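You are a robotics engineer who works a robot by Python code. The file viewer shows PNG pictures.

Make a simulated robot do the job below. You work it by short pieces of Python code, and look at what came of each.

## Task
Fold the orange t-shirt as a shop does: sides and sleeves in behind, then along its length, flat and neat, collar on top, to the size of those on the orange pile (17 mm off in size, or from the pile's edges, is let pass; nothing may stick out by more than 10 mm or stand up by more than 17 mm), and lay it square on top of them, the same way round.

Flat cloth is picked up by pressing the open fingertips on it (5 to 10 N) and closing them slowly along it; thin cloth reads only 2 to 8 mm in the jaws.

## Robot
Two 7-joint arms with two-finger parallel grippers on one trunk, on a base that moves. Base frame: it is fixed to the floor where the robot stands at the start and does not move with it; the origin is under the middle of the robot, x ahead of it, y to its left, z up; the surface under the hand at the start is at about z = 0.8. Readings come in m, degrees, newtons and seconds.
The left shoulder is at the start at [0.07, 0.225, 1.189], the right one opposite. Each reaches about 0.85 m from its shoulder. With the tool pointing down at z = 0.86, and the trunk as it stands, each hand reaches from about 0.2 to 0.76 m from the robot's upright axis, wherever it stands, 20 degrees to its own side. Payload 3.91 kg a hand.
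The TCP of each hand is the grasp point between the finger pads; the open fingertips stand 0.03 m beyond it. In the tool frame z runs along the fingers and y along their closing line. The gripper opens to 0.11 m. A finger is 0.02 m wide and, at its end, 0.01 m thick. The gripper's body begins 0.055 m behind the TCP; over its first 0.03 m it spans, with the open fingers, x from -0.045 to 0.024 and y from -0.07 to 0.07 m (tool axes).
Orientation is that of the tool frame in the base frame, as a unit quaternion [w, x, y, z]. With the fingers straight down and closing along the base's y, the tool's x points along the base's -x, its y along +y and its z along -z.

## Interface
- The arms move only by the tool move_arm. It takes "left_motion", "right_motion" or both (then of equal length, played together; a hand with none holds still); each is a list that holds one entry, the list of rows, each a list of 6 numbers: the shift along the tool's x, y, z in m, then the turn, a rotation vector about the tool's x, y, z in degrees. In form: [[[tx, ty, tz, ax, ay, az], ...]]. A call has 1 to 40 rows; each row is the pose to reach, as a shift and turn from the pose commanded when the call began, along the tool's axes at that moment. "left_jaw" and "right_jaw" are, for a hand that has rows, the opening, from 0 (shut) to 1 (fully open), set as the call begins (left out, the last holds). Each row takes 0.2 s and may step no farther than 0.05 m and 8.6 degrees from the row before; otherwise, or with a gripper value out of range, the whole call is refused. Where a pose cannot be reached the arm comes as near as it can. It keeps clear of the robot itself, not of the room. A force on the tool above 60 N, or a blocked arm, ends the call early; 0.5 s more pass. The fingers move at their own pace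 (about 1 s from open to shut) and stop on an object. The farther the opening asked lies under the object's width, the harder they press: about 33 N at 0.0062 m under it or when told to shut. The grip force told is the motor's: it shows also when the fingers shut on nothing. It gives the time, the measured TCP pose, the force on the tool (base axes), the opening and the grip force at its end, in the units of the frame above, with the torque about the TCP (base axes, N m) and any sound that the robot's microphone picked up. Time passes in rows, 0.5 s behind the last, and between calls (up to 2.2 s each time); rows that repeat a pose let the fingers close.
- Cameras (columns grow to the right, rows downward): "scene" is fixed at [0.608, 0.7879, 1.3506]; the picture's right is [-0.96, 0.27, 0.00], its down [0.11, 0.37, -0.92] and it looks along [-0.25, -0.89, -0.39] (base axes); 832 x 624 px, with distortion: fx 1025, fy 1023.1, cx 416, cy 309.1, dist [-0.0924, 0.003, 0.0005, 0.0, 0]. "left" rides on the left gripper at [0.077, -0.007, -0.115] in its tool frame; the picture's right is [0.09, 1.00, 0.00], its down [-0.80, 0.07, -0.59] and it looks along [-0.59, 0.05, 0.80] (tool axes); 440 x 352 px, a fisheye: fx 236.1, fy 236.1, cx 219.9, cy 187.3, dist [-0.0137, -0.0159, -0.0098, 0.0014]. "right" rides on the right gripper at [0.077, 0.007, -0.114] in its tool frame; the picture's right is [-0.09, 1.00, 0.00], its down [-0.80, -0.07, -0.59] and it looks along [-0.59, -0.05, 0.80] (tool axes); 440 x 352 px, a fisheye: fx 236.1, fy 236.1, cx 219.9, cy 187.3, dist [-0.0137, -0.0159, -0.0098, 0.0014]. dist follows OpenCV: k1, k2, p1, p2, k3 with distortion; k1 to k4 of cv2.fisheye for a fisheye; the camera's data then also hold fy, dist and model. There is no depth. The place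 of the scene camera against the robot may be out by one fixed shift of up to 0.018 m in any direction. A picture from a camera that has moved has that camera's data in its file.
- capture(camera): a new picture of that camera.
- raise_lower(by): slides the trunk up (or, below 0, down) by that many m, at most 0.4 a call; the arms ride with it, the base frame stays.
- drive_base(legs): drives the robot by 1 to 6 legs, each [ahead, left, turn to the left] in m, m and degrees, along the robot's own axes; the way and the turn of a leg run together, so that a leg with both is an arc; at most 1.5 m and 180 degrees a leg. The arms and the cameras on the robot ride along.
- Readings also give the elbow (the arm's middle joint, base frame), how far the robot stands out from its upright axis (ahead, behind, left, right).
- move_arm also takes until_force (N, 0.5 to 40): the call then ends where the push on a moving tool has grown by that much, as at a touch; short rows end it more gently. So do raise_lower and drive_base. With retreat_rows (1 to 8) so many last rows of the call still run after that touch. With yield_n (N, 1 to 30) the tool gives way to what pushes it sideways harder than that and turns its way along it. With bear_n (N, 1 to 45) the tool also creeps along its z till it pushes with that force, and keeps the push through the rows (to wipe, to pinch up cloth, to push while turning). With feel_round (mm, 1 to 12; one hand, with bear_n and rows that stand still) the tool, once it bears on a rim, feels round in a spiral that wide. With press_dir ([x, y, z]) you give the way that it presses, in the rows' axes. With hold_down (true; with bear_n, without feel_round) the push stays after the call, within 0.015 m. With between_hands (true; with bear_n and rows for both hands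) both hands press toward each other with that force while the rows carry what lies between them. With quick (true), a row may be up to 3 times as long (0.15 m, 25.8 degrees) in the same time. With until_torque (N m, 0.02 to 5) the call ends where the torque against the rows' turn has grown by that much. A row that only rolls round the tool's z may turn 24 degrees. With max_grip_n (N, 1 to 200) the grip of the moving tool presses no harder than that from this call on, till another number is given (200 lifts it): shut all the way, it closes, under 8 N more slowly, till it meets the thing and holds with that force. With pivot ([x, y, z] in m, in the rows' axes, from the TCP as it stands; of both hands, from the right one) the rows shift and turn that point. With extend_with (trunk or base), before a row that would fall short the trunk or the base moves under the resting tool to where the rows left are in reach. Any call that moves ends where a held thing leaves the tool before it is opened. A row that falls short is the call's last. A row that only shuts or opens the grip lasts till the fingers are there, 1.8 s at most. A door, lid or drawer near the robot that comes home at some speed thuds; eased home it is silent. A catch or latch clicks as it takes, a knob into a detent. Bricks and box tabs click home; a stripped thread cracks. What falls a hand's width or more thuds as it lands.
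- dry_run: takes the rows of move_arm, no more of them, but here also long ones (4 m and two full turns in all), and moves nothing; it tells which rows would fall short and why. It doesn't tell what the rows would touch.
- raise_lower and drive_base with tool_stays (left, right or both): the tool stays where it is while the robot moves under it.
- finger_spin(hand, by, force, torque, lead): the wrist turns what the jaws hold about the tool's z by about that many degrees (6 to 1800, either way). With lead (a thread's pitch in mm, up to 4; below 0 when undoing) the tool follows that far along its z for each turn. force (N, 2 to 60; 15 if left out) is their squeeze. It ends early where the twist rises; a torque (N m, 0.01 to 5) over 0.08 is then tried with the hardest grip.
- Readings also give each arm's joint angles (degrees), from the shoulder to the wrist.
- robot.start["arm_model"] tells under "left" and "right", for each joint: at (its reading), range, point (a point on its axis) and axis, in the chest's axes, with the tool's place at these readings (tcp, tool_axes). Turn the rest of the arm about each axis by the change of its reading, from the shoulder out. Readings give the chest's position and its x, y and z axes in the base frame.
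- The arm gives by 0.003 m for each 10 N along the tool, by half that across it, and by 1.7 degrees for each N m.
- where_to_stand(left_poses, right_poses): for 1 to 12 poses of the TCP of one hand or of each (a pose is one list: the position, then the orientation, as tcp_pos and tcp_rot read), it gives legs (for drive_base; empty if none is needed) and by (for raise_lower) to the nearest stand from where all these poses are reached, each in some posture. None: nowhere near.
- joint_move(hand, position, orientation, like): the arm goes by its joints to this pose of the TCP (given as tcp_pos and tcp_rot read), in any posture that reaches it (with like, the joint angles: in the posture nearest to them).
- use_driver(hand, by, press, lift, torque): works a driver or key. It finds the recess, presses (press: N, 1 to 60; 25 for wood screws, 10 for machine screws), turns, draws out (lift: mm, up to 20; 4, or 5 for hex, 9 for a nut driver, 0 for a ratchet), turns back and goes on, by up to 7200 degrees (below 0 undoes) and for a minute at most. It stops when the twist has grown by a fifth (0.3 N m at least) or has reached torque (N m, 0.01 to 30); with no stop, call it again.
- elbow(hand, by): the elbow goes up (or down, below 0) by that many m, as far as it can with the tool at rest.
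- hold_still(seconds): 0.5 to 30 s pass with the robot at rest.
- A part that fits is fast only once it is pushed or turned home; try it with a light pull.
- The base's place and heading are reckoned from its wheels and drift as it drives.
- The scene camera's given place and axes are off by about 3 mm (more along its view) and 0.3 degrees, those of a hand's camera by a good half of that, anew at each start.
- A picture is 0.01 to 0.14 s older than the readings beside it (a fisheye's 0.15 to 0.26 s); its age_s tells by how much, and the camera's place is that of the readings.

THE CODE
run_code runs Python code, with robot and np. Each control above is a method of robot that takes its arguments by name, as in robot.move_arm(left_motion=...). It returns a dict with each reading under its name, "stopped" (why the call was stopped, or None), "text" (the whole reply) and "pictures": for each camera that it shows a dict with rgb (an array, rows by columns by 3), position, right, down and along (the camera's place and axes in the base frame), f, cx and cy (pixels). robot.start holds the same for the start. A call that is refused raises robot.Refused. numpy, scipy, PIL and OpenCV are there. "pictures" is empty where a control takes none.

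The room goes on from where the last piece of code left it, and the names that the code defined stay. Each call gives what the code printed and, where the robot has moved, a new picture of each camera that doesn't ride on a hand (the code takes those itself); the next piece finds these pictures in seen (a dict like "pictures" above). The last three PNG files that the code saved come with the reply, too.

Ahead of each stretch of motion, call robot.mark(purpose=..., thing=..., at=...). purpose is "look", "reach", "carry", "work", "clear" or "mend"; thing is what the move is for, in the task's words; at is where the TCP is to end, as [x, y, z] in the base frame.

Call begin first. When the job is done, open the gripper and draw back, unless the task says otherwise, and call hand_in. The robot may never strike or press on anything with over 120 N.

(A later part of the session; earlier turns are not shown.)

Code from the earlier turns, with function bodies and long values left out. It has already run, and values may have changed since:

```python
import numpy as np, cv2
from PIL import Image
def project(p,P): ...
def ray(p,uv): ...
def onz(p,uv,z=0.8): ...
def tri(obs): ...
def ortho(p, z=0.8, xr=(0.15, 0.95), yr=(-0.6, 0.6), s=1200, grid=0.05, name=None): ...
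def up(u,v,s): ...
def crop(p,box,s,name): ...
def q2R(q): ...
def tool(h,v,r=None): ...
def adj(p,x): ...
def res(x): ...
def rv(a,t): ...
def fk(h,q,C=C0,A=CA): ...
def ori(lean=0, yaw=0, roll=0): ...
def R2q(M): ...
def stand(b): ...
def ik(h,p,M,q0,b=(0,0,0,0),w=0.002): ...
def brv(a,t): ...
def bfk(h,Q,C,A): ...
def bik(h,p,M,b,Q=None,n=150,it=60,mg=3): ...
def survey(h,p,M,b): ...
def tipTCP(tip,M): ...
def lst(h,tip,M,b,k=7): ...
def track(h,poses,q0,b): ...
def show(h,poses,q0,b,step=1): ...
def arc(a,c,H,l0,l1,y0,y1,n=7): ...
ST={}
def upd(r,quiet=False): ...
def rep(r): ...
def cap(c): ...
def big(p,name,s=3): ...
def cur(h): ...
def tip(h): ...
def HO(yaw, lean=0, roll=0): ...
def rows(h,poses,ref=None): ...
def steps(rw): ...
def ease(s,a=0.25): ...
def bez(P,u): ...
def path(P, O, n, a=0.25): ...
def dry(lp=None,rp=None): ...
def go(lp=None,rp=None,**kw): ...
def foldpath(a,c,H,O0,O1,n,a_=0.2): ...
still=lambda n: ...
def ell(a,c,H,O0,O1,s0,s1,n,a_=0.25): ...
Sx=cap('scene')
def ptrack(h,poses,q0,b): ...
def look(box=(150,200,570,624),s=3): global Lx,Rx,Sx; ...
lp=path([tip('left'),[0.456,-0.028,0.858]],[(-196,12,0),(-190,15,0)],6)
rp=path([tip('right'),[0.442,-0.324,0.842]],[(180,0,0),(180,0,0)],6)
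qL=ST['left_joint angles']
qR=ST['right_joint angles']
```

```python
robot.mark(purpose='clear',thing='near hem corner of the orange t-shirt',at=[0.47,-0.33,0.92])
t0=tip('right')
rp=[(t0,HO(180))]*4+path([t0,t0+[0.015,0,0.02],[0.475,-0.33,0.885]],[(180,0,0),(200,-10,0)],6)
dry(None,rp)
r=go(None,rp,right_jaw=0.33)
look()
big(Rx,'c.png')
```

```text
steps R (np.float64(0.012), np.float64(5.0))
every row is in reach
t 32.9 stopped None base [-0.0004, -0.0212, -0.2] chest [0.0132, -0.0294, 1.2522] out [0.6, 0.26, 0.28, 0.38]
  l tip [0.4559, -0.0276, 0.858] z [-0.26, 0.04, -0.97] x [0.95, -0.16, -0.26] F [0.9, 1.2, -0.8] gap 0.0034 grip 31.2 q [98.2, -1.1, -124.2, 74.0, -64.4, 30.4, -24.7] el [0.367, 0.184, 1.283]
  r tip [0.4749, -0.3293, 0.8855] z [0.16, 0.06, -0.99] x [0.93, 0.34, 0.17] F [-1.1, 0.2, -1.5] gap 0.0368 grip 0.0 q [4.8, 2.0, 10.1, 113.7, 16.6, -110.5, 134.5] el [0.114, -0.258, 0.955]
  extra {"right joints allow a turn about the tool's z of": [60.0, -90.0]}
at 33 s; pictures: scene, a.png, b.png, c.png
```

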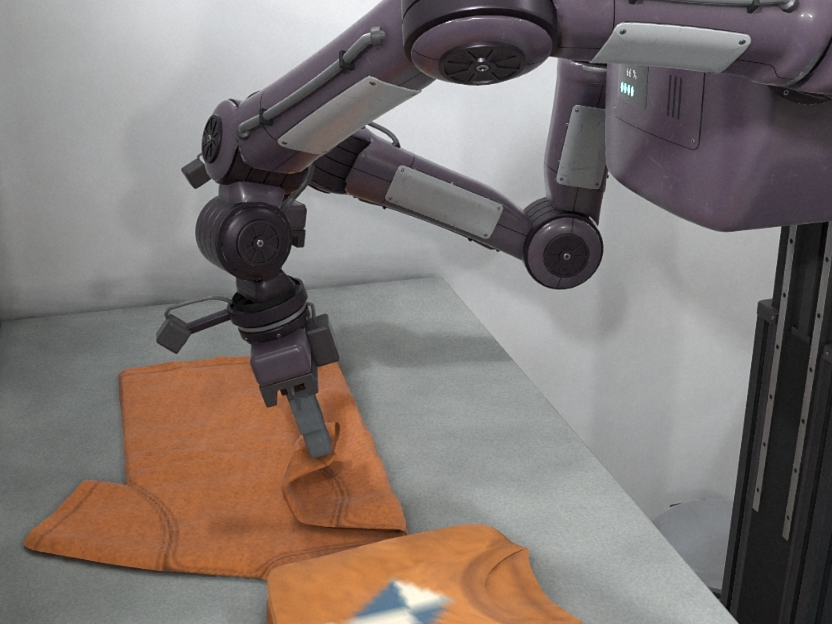

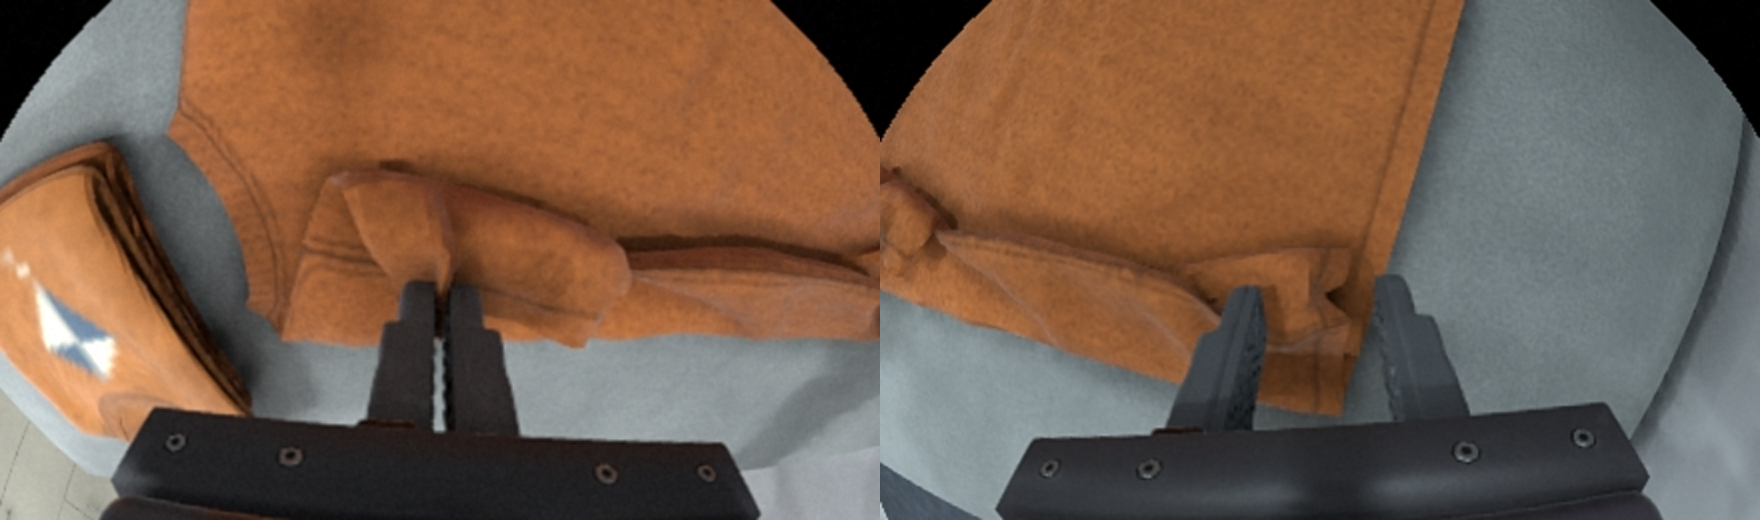

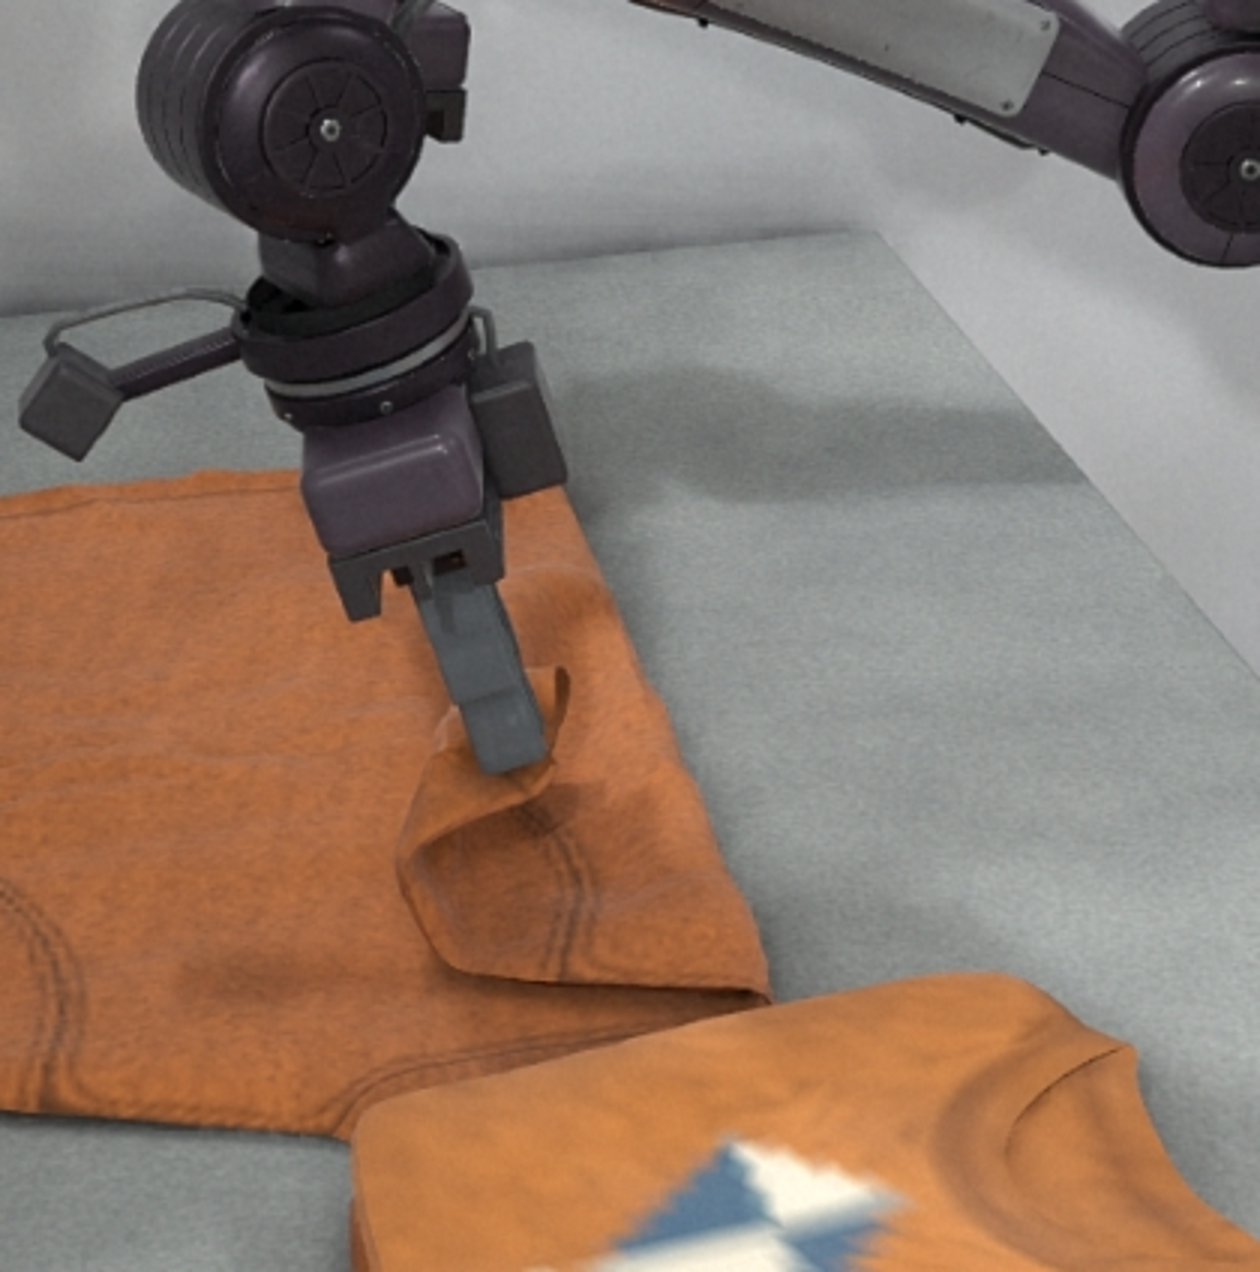

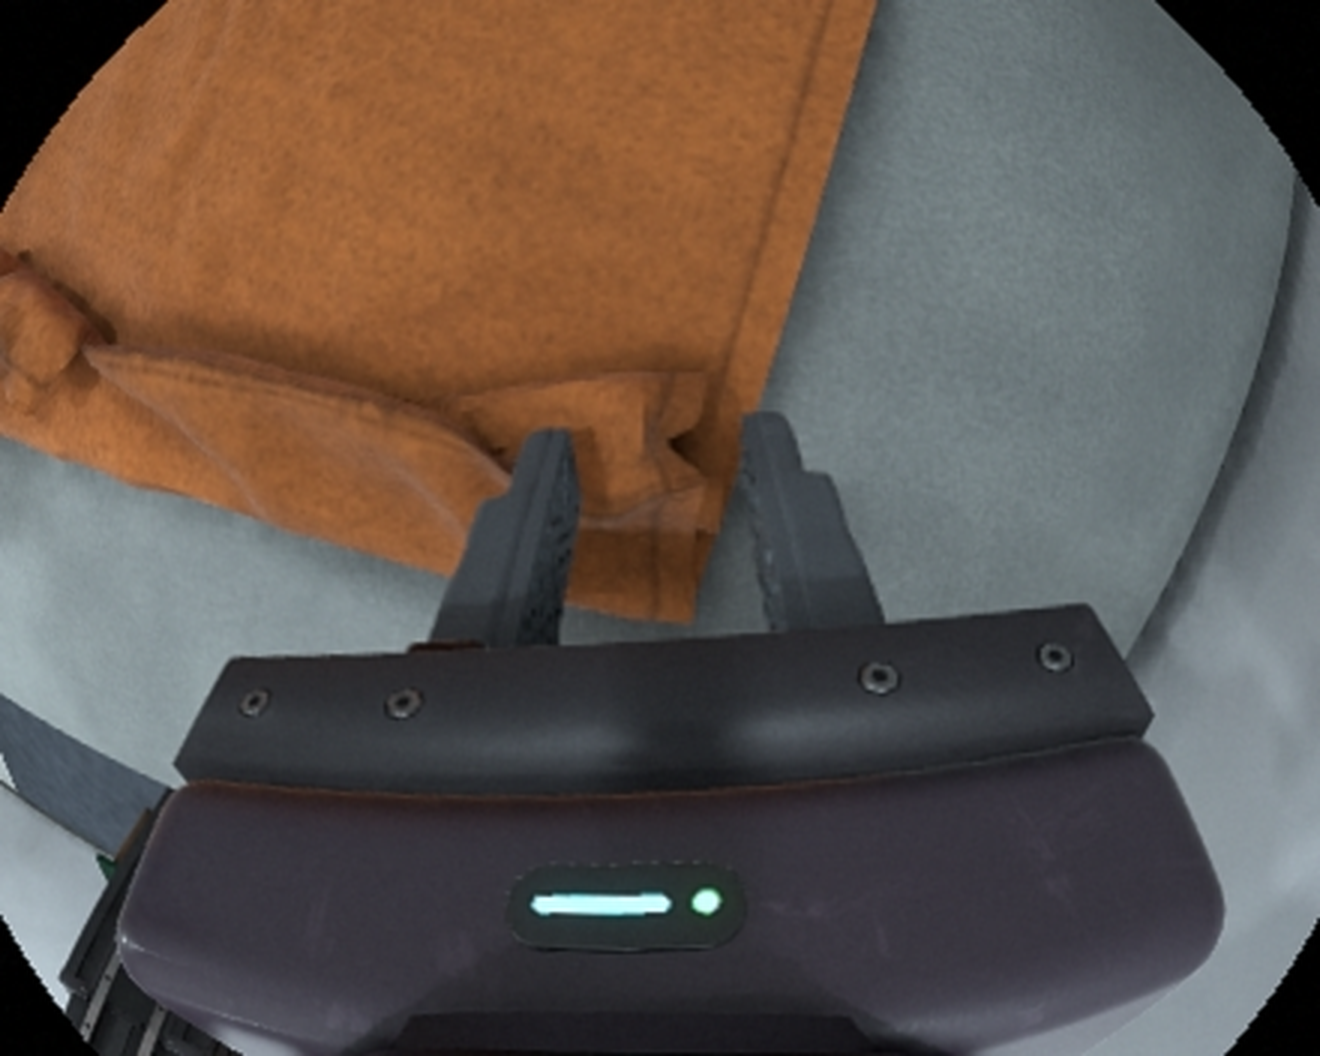

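```python
robot.mark(purpose='work',thing='lay the near sleeve of the orange t-shirt flat',at=[0.46,-0.03,0.88])
r=upd(robot.drive_base(legs=[[0.12,-0.08,0]],tool_stays='left'))
look()
big(Rx,'c.png')
```

```text
t 38.9 stopped stopped in leg 1: the robot was blocked (the scanner: something stands in the base's way); the commanded pose is now the measured one base [0.1064, -0.0879, 0.0] chest [0.1105, -0.0924, 1.2513] out [0.55, 0.26, 0.37, 0.38]
  l tip [0.4521, -0.0264, 0.8573] z [-0.26, 0.04, -0.96] x [0.95, -0.16, -0.26] F [2.3, -0.1, -1.0] gap 0.0034 grip 32.1 q [99.4, 17.0, -121.8, 105.6, -63.2, 15.9, -13.7] el [0.466, 0.205, 1.289]
  r tip [0.5814, -0.4026, 0.8843] z [0.16, 0.06, -0.99] x [0.93, 0.34, 0.17] F [0.6, -1.4, -0.4] gap 0.0368 grip 0.0 q [6.2, 1.8, 11.4, 111.1, 16.5, -109.8, 133.4] el [0.228, -0.33, 0.956]
  extra {'stops so far': 1, 'stopped in leg 1': "the robot was blocked (the scanner: something stands in the base's way); the commanded pose is now the measured one"}
at 39 s; pictures: scene, a.png, b.png, c.png
```

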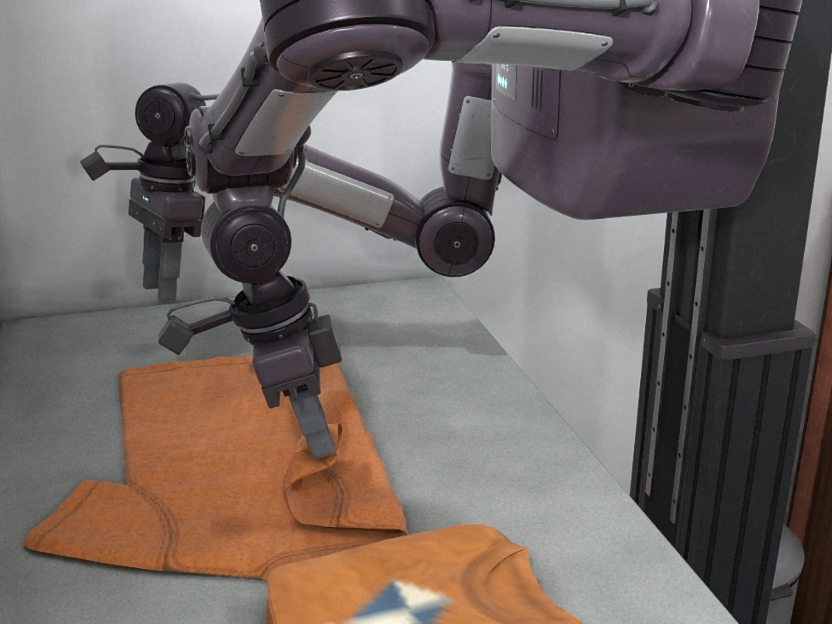

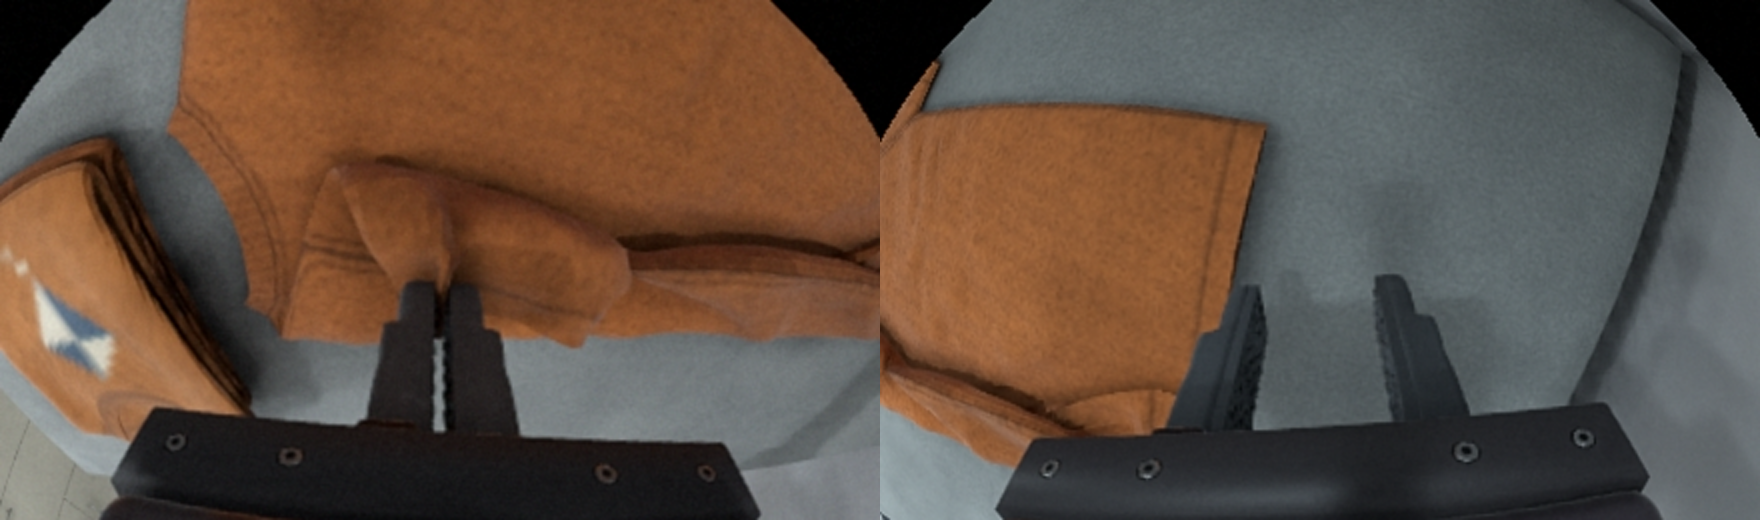

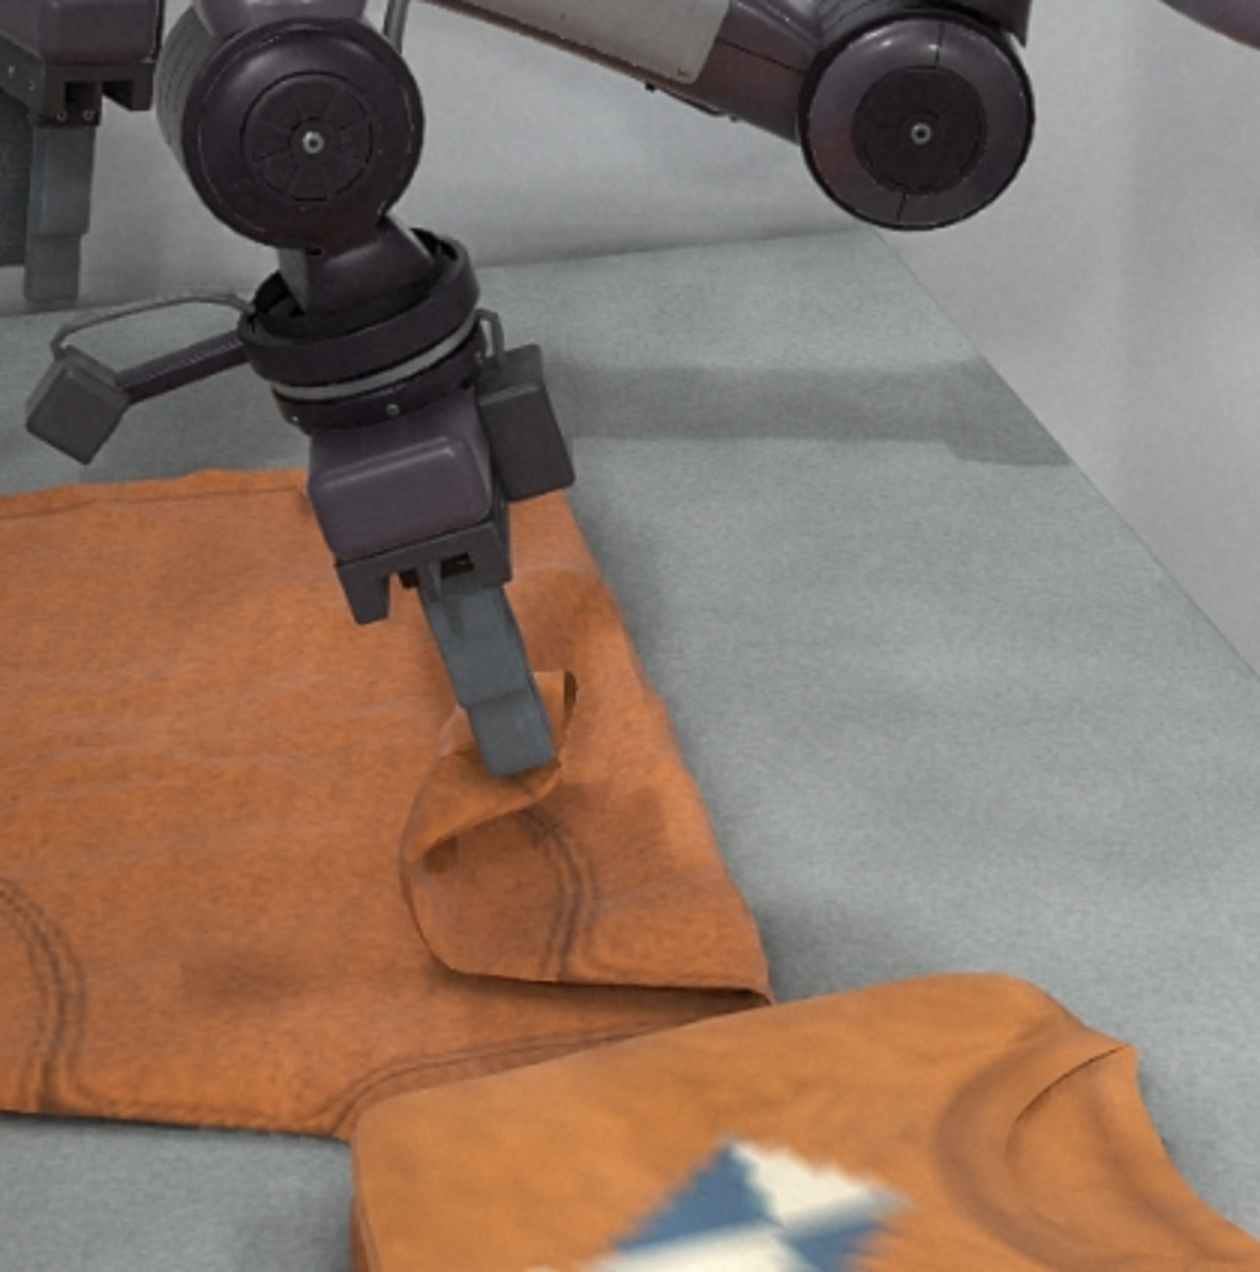

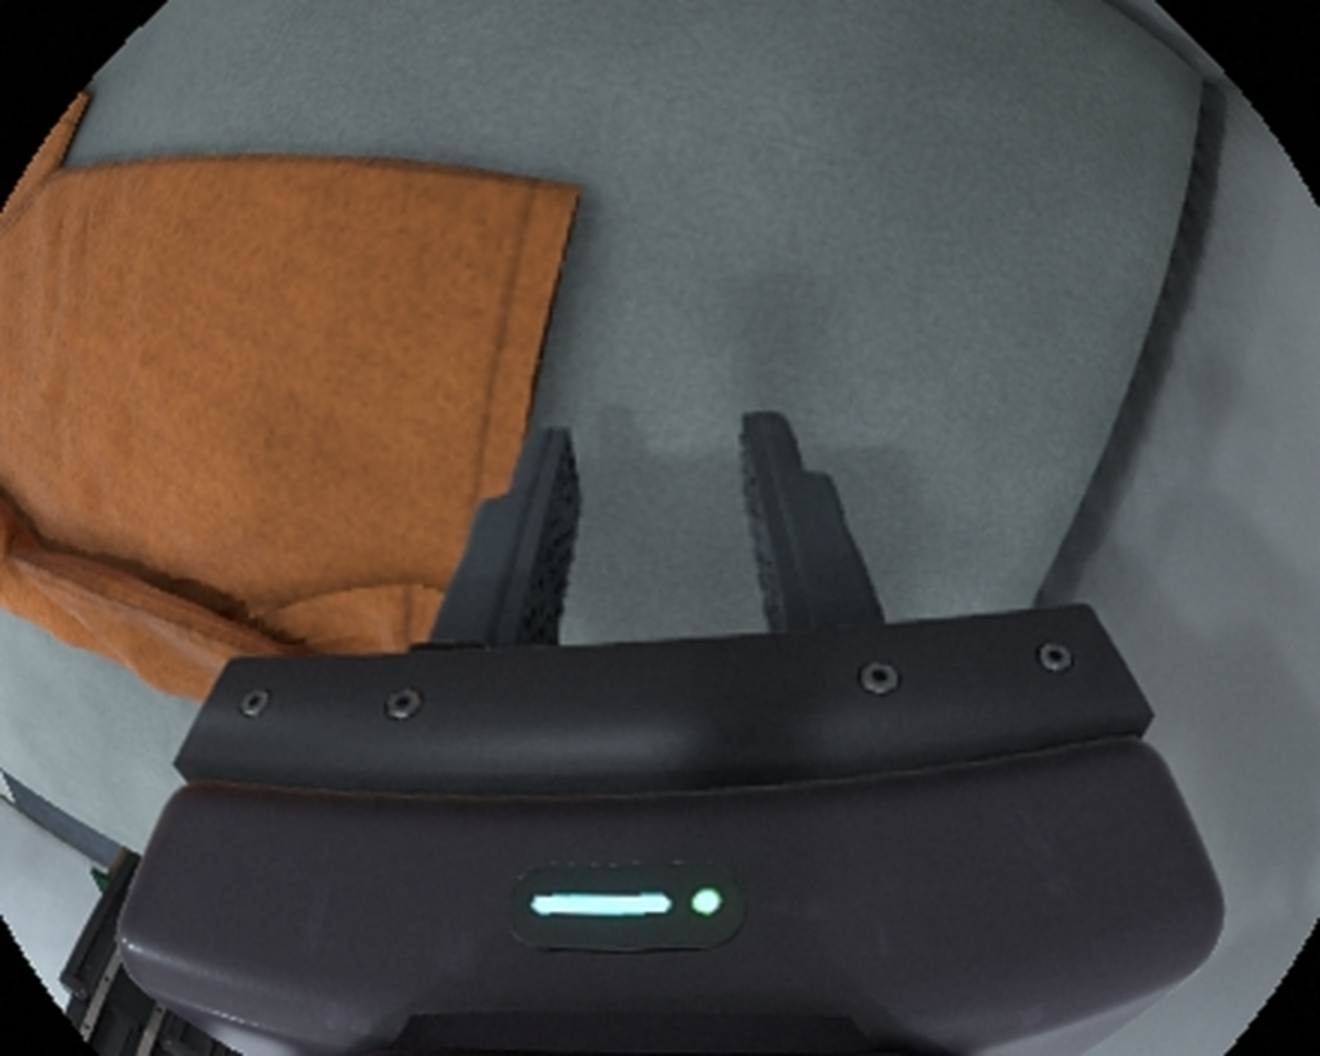

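```python
lp=path([tip('left'),[0.43,-0.03,0.895],[0.428,-0.032,0.893]],[(-190,15,0),(-190,52,0)],10)
dry(lp)
r=go(lp)
look()
ortho(Sx,z=0.808,xr=(0.25,0.76),yr=(-0.42,0.12),s=2000,name='c.png');
```

```text
steps L (np.float64(0.007), np.float64(4.9))
every row is in reach
t 41.7 stopped None base [0.1064, -0.0879, 0.0] chest [0.1107, -0.0931, 1.2513] out [0.55, 0.26, 0.28, 0.38]
  l tip [0.428, -0.0324, 0.8935] z [-0.77, 0.14, -0.62] x [0.61, -0.11, -0.78] F [1.2, 0.0, 0.5] gap 0.0034 grip 31.7 q [99.5, -6.4, -139.4, 75.7, -70.9, 68.5, -35.4] el [0.471, 0.087, 1.285]
  r tip [0.5814, -0.4031, 0.8841] z [0.16, 0.06, -0.99] x [0.93, 0.34, 0.17] F [0.4, -2.2, -1.0] gap 0.0368 grip 0.0 q [6.2, 1.8, 11.4, 111.2, 16.5, -109.9, 133.4] el [0.227, -0.33, 0.956]
  extra {"left joints allow a turn about the tool's z of": [150.0, -210.0], 'stops so far': 1}
at 42 s; pictures: scene, a.png, b.png, c.png
```

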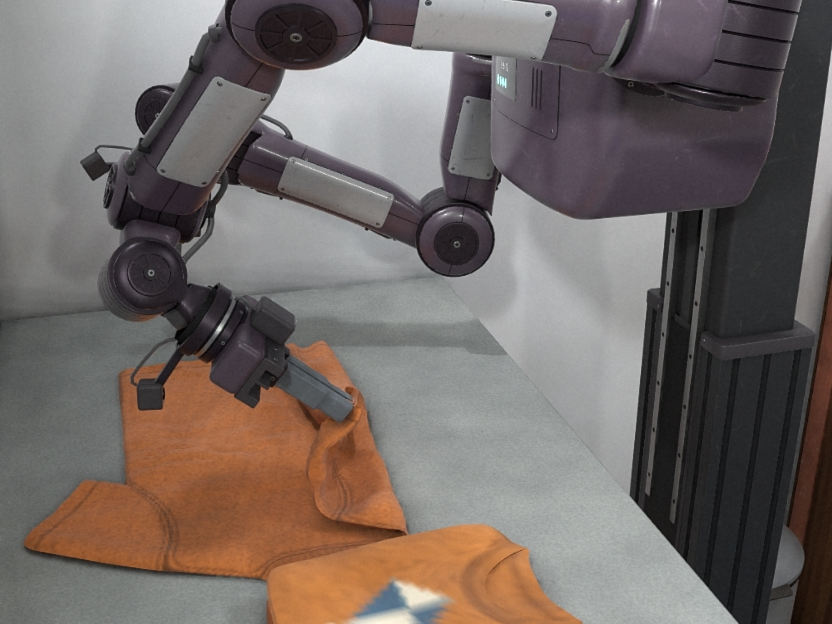

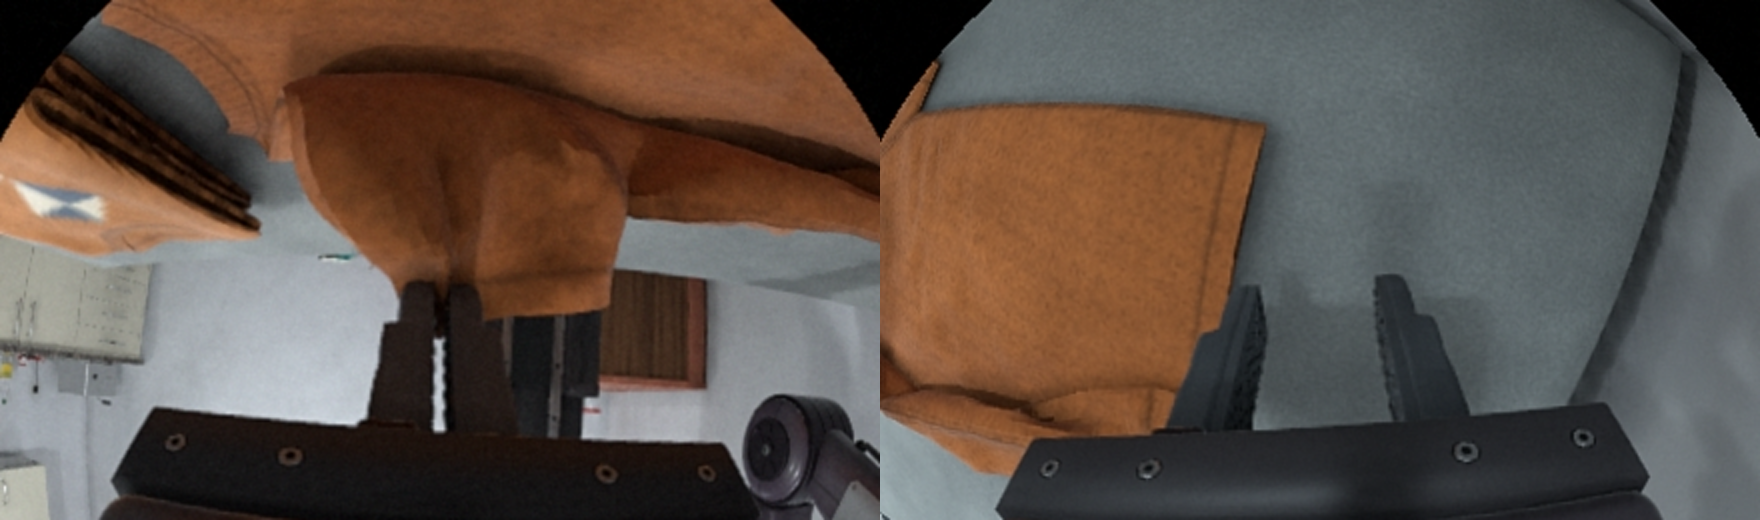

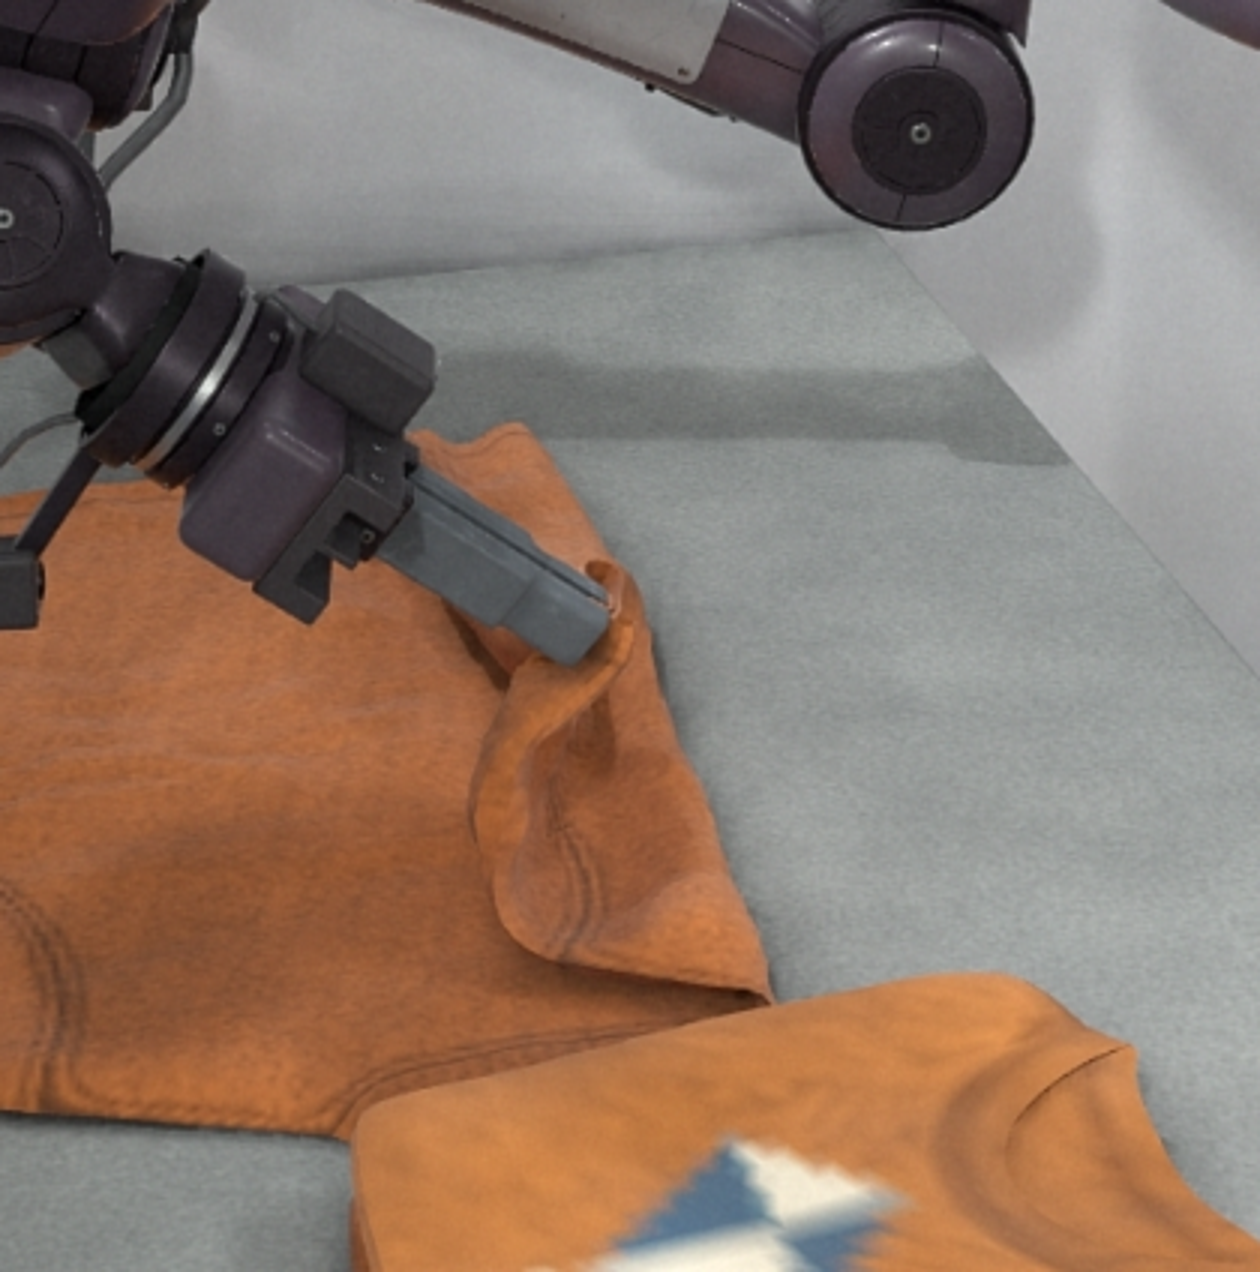

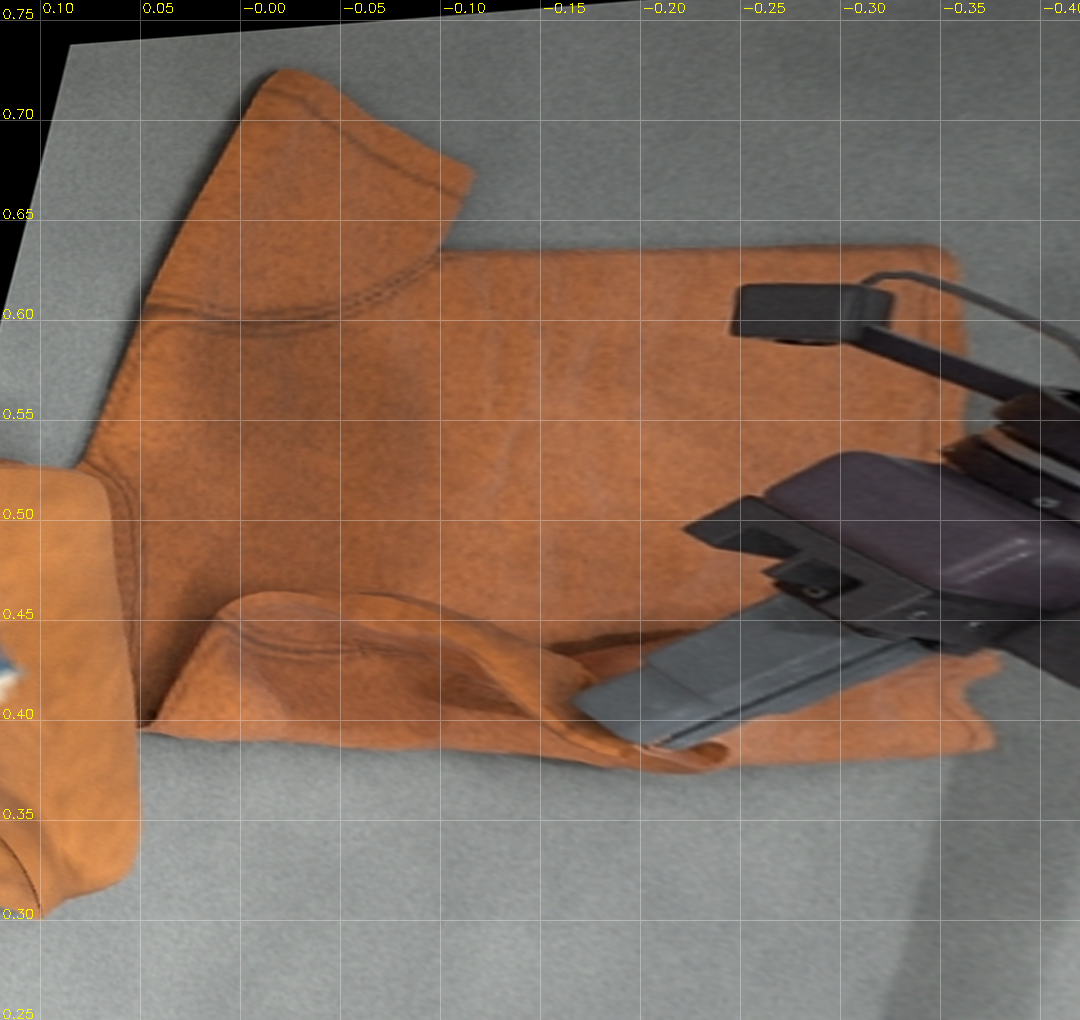

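```python
robot.mark(purpose='mend',thing='rolled near hem corner of the orange t-shirt',at=[0.43,-0.345,0.895])
rp=path([tip('right'),[0.50,-0.36,0.885],[0.432,-0.345,0.862]],[(200,-10,0),(270,0,10)],12)
dry(None,rp)
r=go(None,rp,right_jaw=0.3)
look(box=(230,280,430,430),s=6)
big(Rx,'c.png')
```

```text
steps R (np.float64(0.019), np.float64(7.9))
every row is in reach
t 45.0 stopped None base [0.1064, -0.0879, 0.0] chest [0.1096, -0.0926, 1.2515] out [0.55, 0.26, 0.28, 0.3]
  l tip [0.4278, -0.032, 0.8935] z [-0.77, 0.14, -0.62] x [0.61, -0.11, -0.79] F [1.3, 0.0, 0.4] gap 0.0034 grip 31.2 q [99.4, -6.7, -139.7, 75.4, -70.9, 68.9, -35.6] el [0.471, 0.085, 1.285]
  r tip [0.4318, -0.3448, 0.8618] z [0.17, 0.0, -0.98] x [0.0, 1.0, 0.0] F [1.1, -0.5, -0.4] gap 0.0328 grip 0.1 q [-28.9, -7.6, 8.2, 138.6, -4.6, -98.9, 83.3] el [0.049, -0.28, 0.981]
  extra {"right joints allow a turn about the tool's z of": [100.0, -10.0], 'stops so far': 1}
at 45 s; pictures: scene, a.png, b.png, c.png
```

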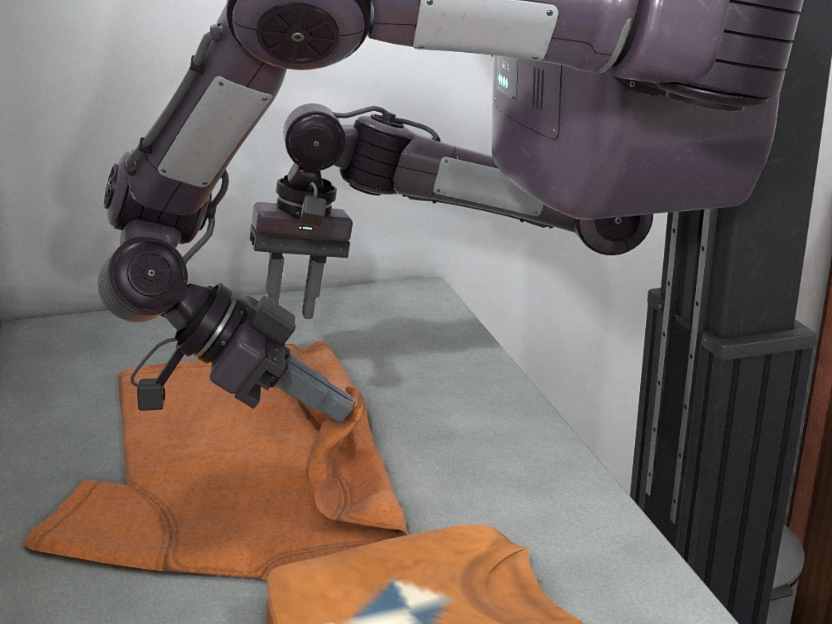

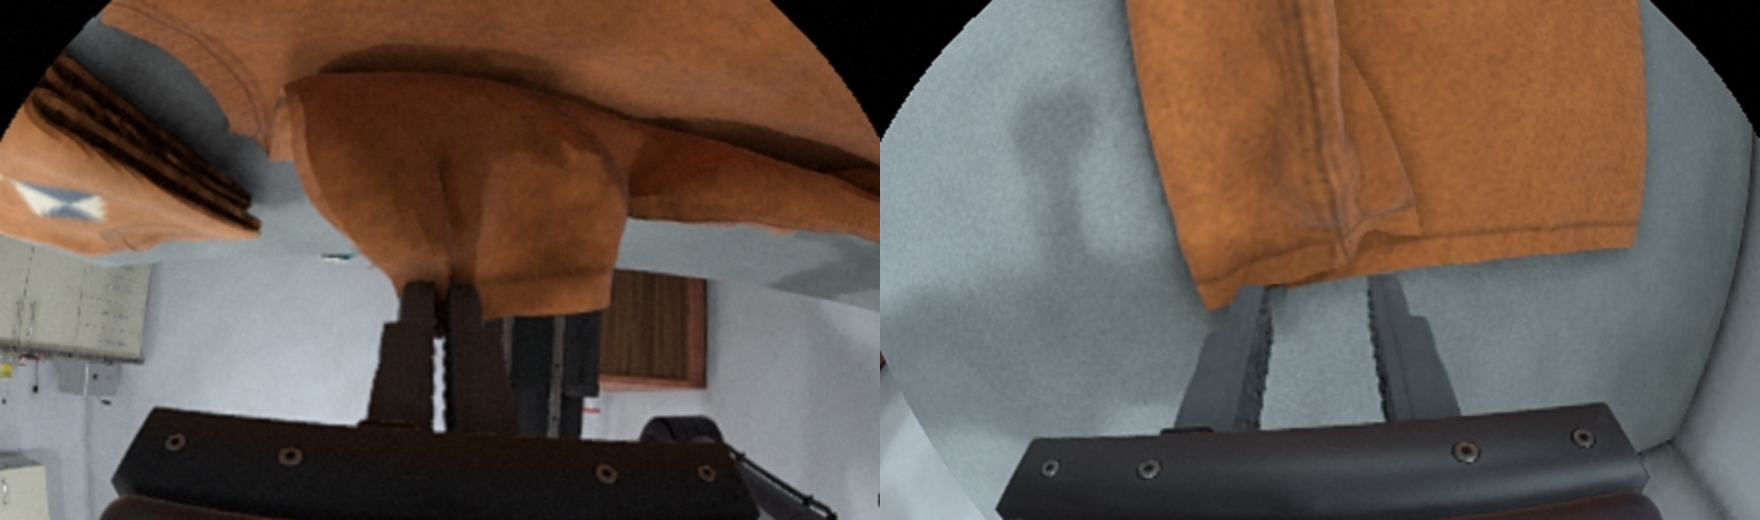

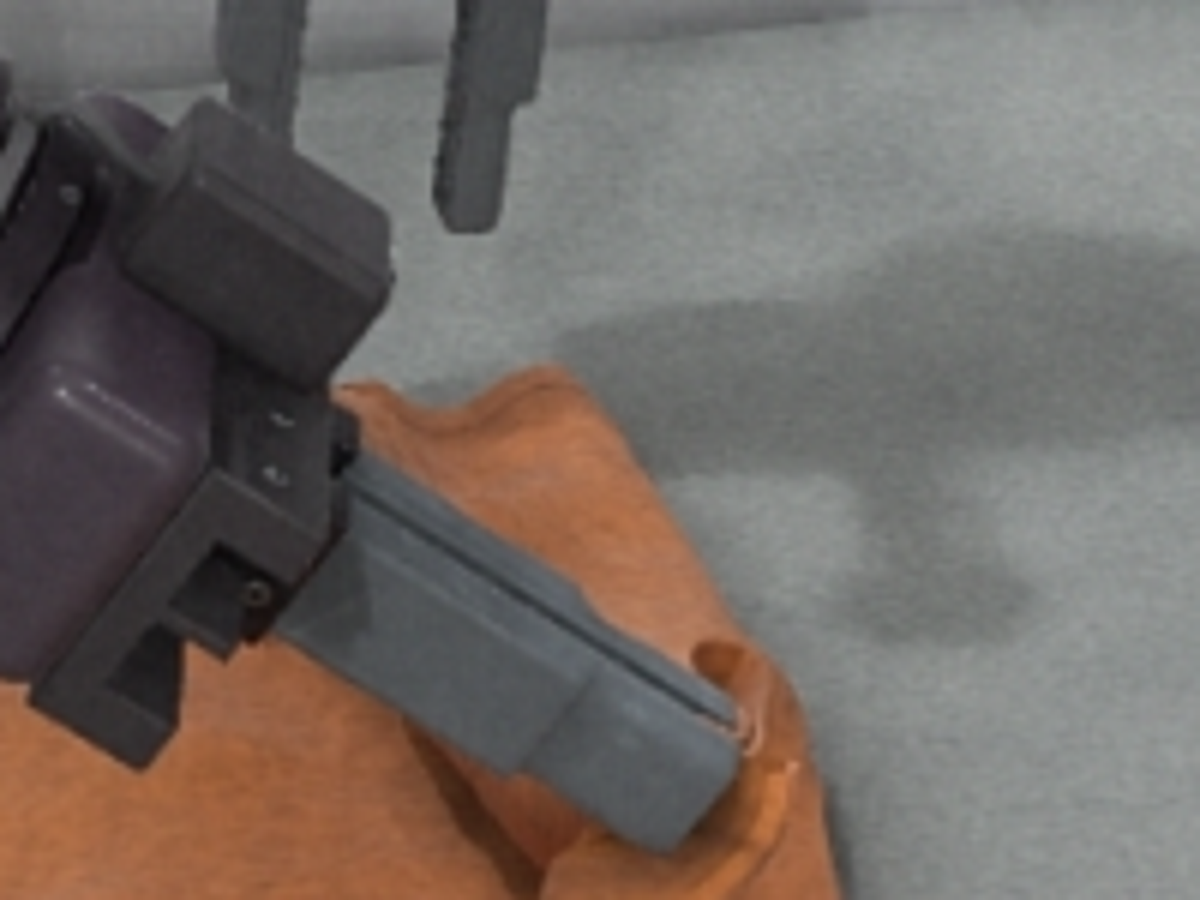

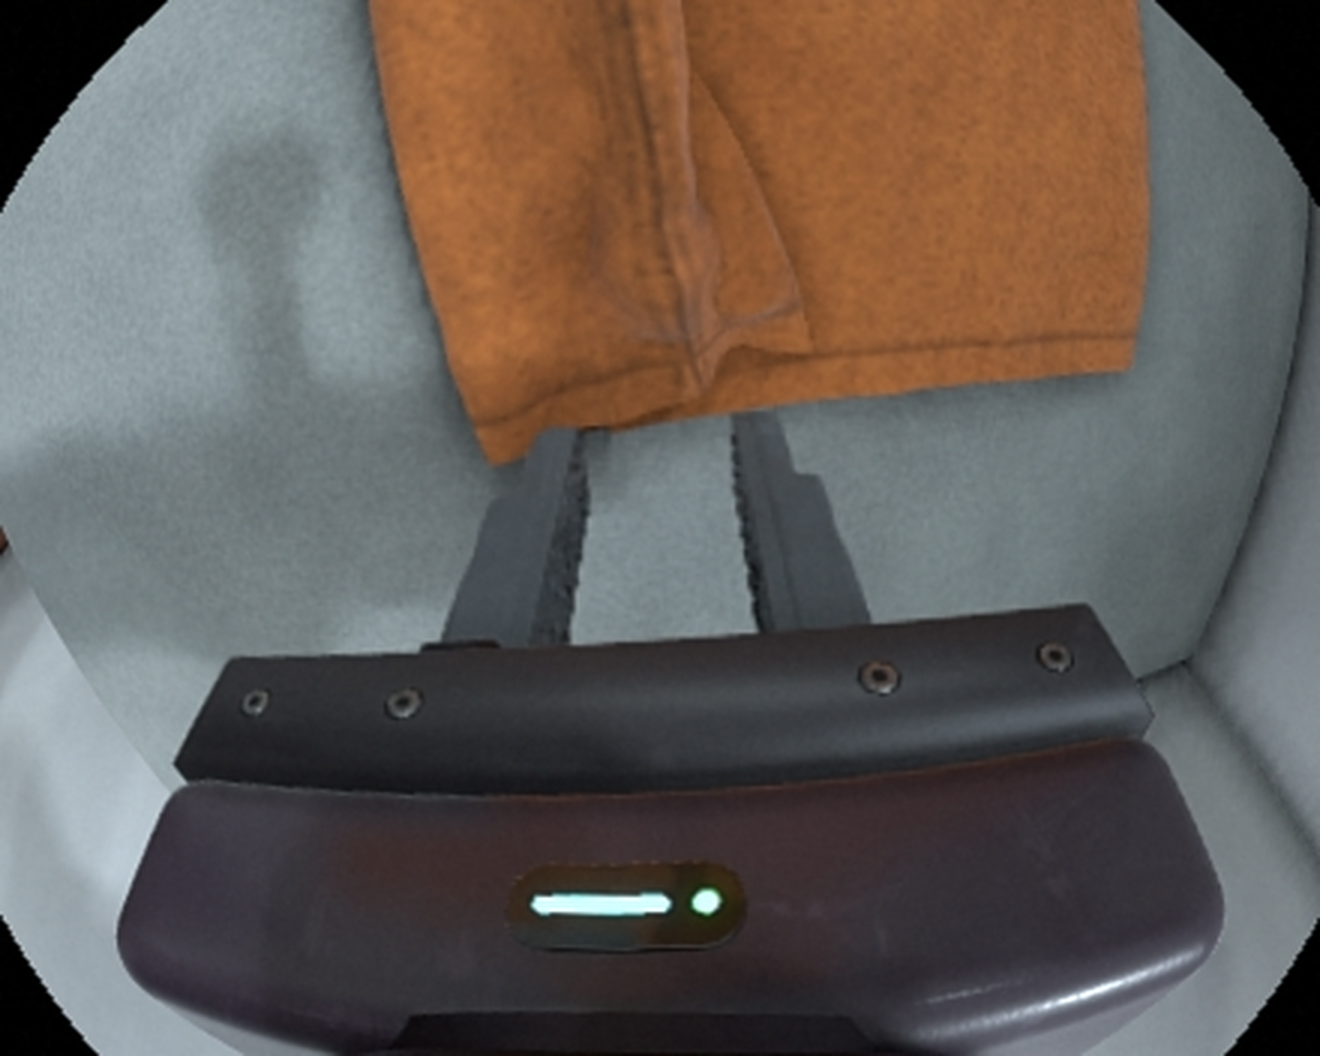

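```python
print(tri([(Rx,up(702,388,3)),(Sx,(230+360/6-.5,280+383/6-.5))]))
print('fold corner',tri([(Rx,up(497,464,3)),(Sx,(230+555/6-.5,280+366/6-.5))]))
def overlay(p,name,box,s):
    im=cv2.resize(p['rgb'][box[1]:box[3],box[0]:box[2]],None,fx=s,fy=s,interpolation=cv2.INTER_CUBIC).copy()
    for h in('left','right'):
        g=ST[h+'_finger_gap']/2
        for sg in(1,-1):
            c=[tool(h,[a,sg*b_,0.03],ST) for a,b_ in[(-.01,g),(.01,g),(.01,g+.01),(-.01,g+.01)]]
            uv=(project(p,c)+.5-np.array(box[:2]))*s
            cv2.polylines(im,[uv.round().astype(np.int32)],True,(0,255,0),1)
    Image.fromarray(im).save(name)
overlay(Sx,'a.png',(230,270,410,440),6)
ortho(Rx,z=0.805,xr=(0.34,0.68),yr=(-0.42,-0.2),s=3000,grid=0.02,name='b.png')
ortho(Rx,z=0.822,xr=(0.34,0.68),yr=(-0.42,-0.2),s=3000,grid=0.02,name='c.png');
```

```text
(array([ 0.44175799, -0.33886538,  0.82957266]), [0.0078, 0.0078])
fold corner (array([ 0.38954106, -0.36217497,  0.81437011]), [0.0008, 0.0008])
at 45 s; pictures: a.png, b.png, c.png
```

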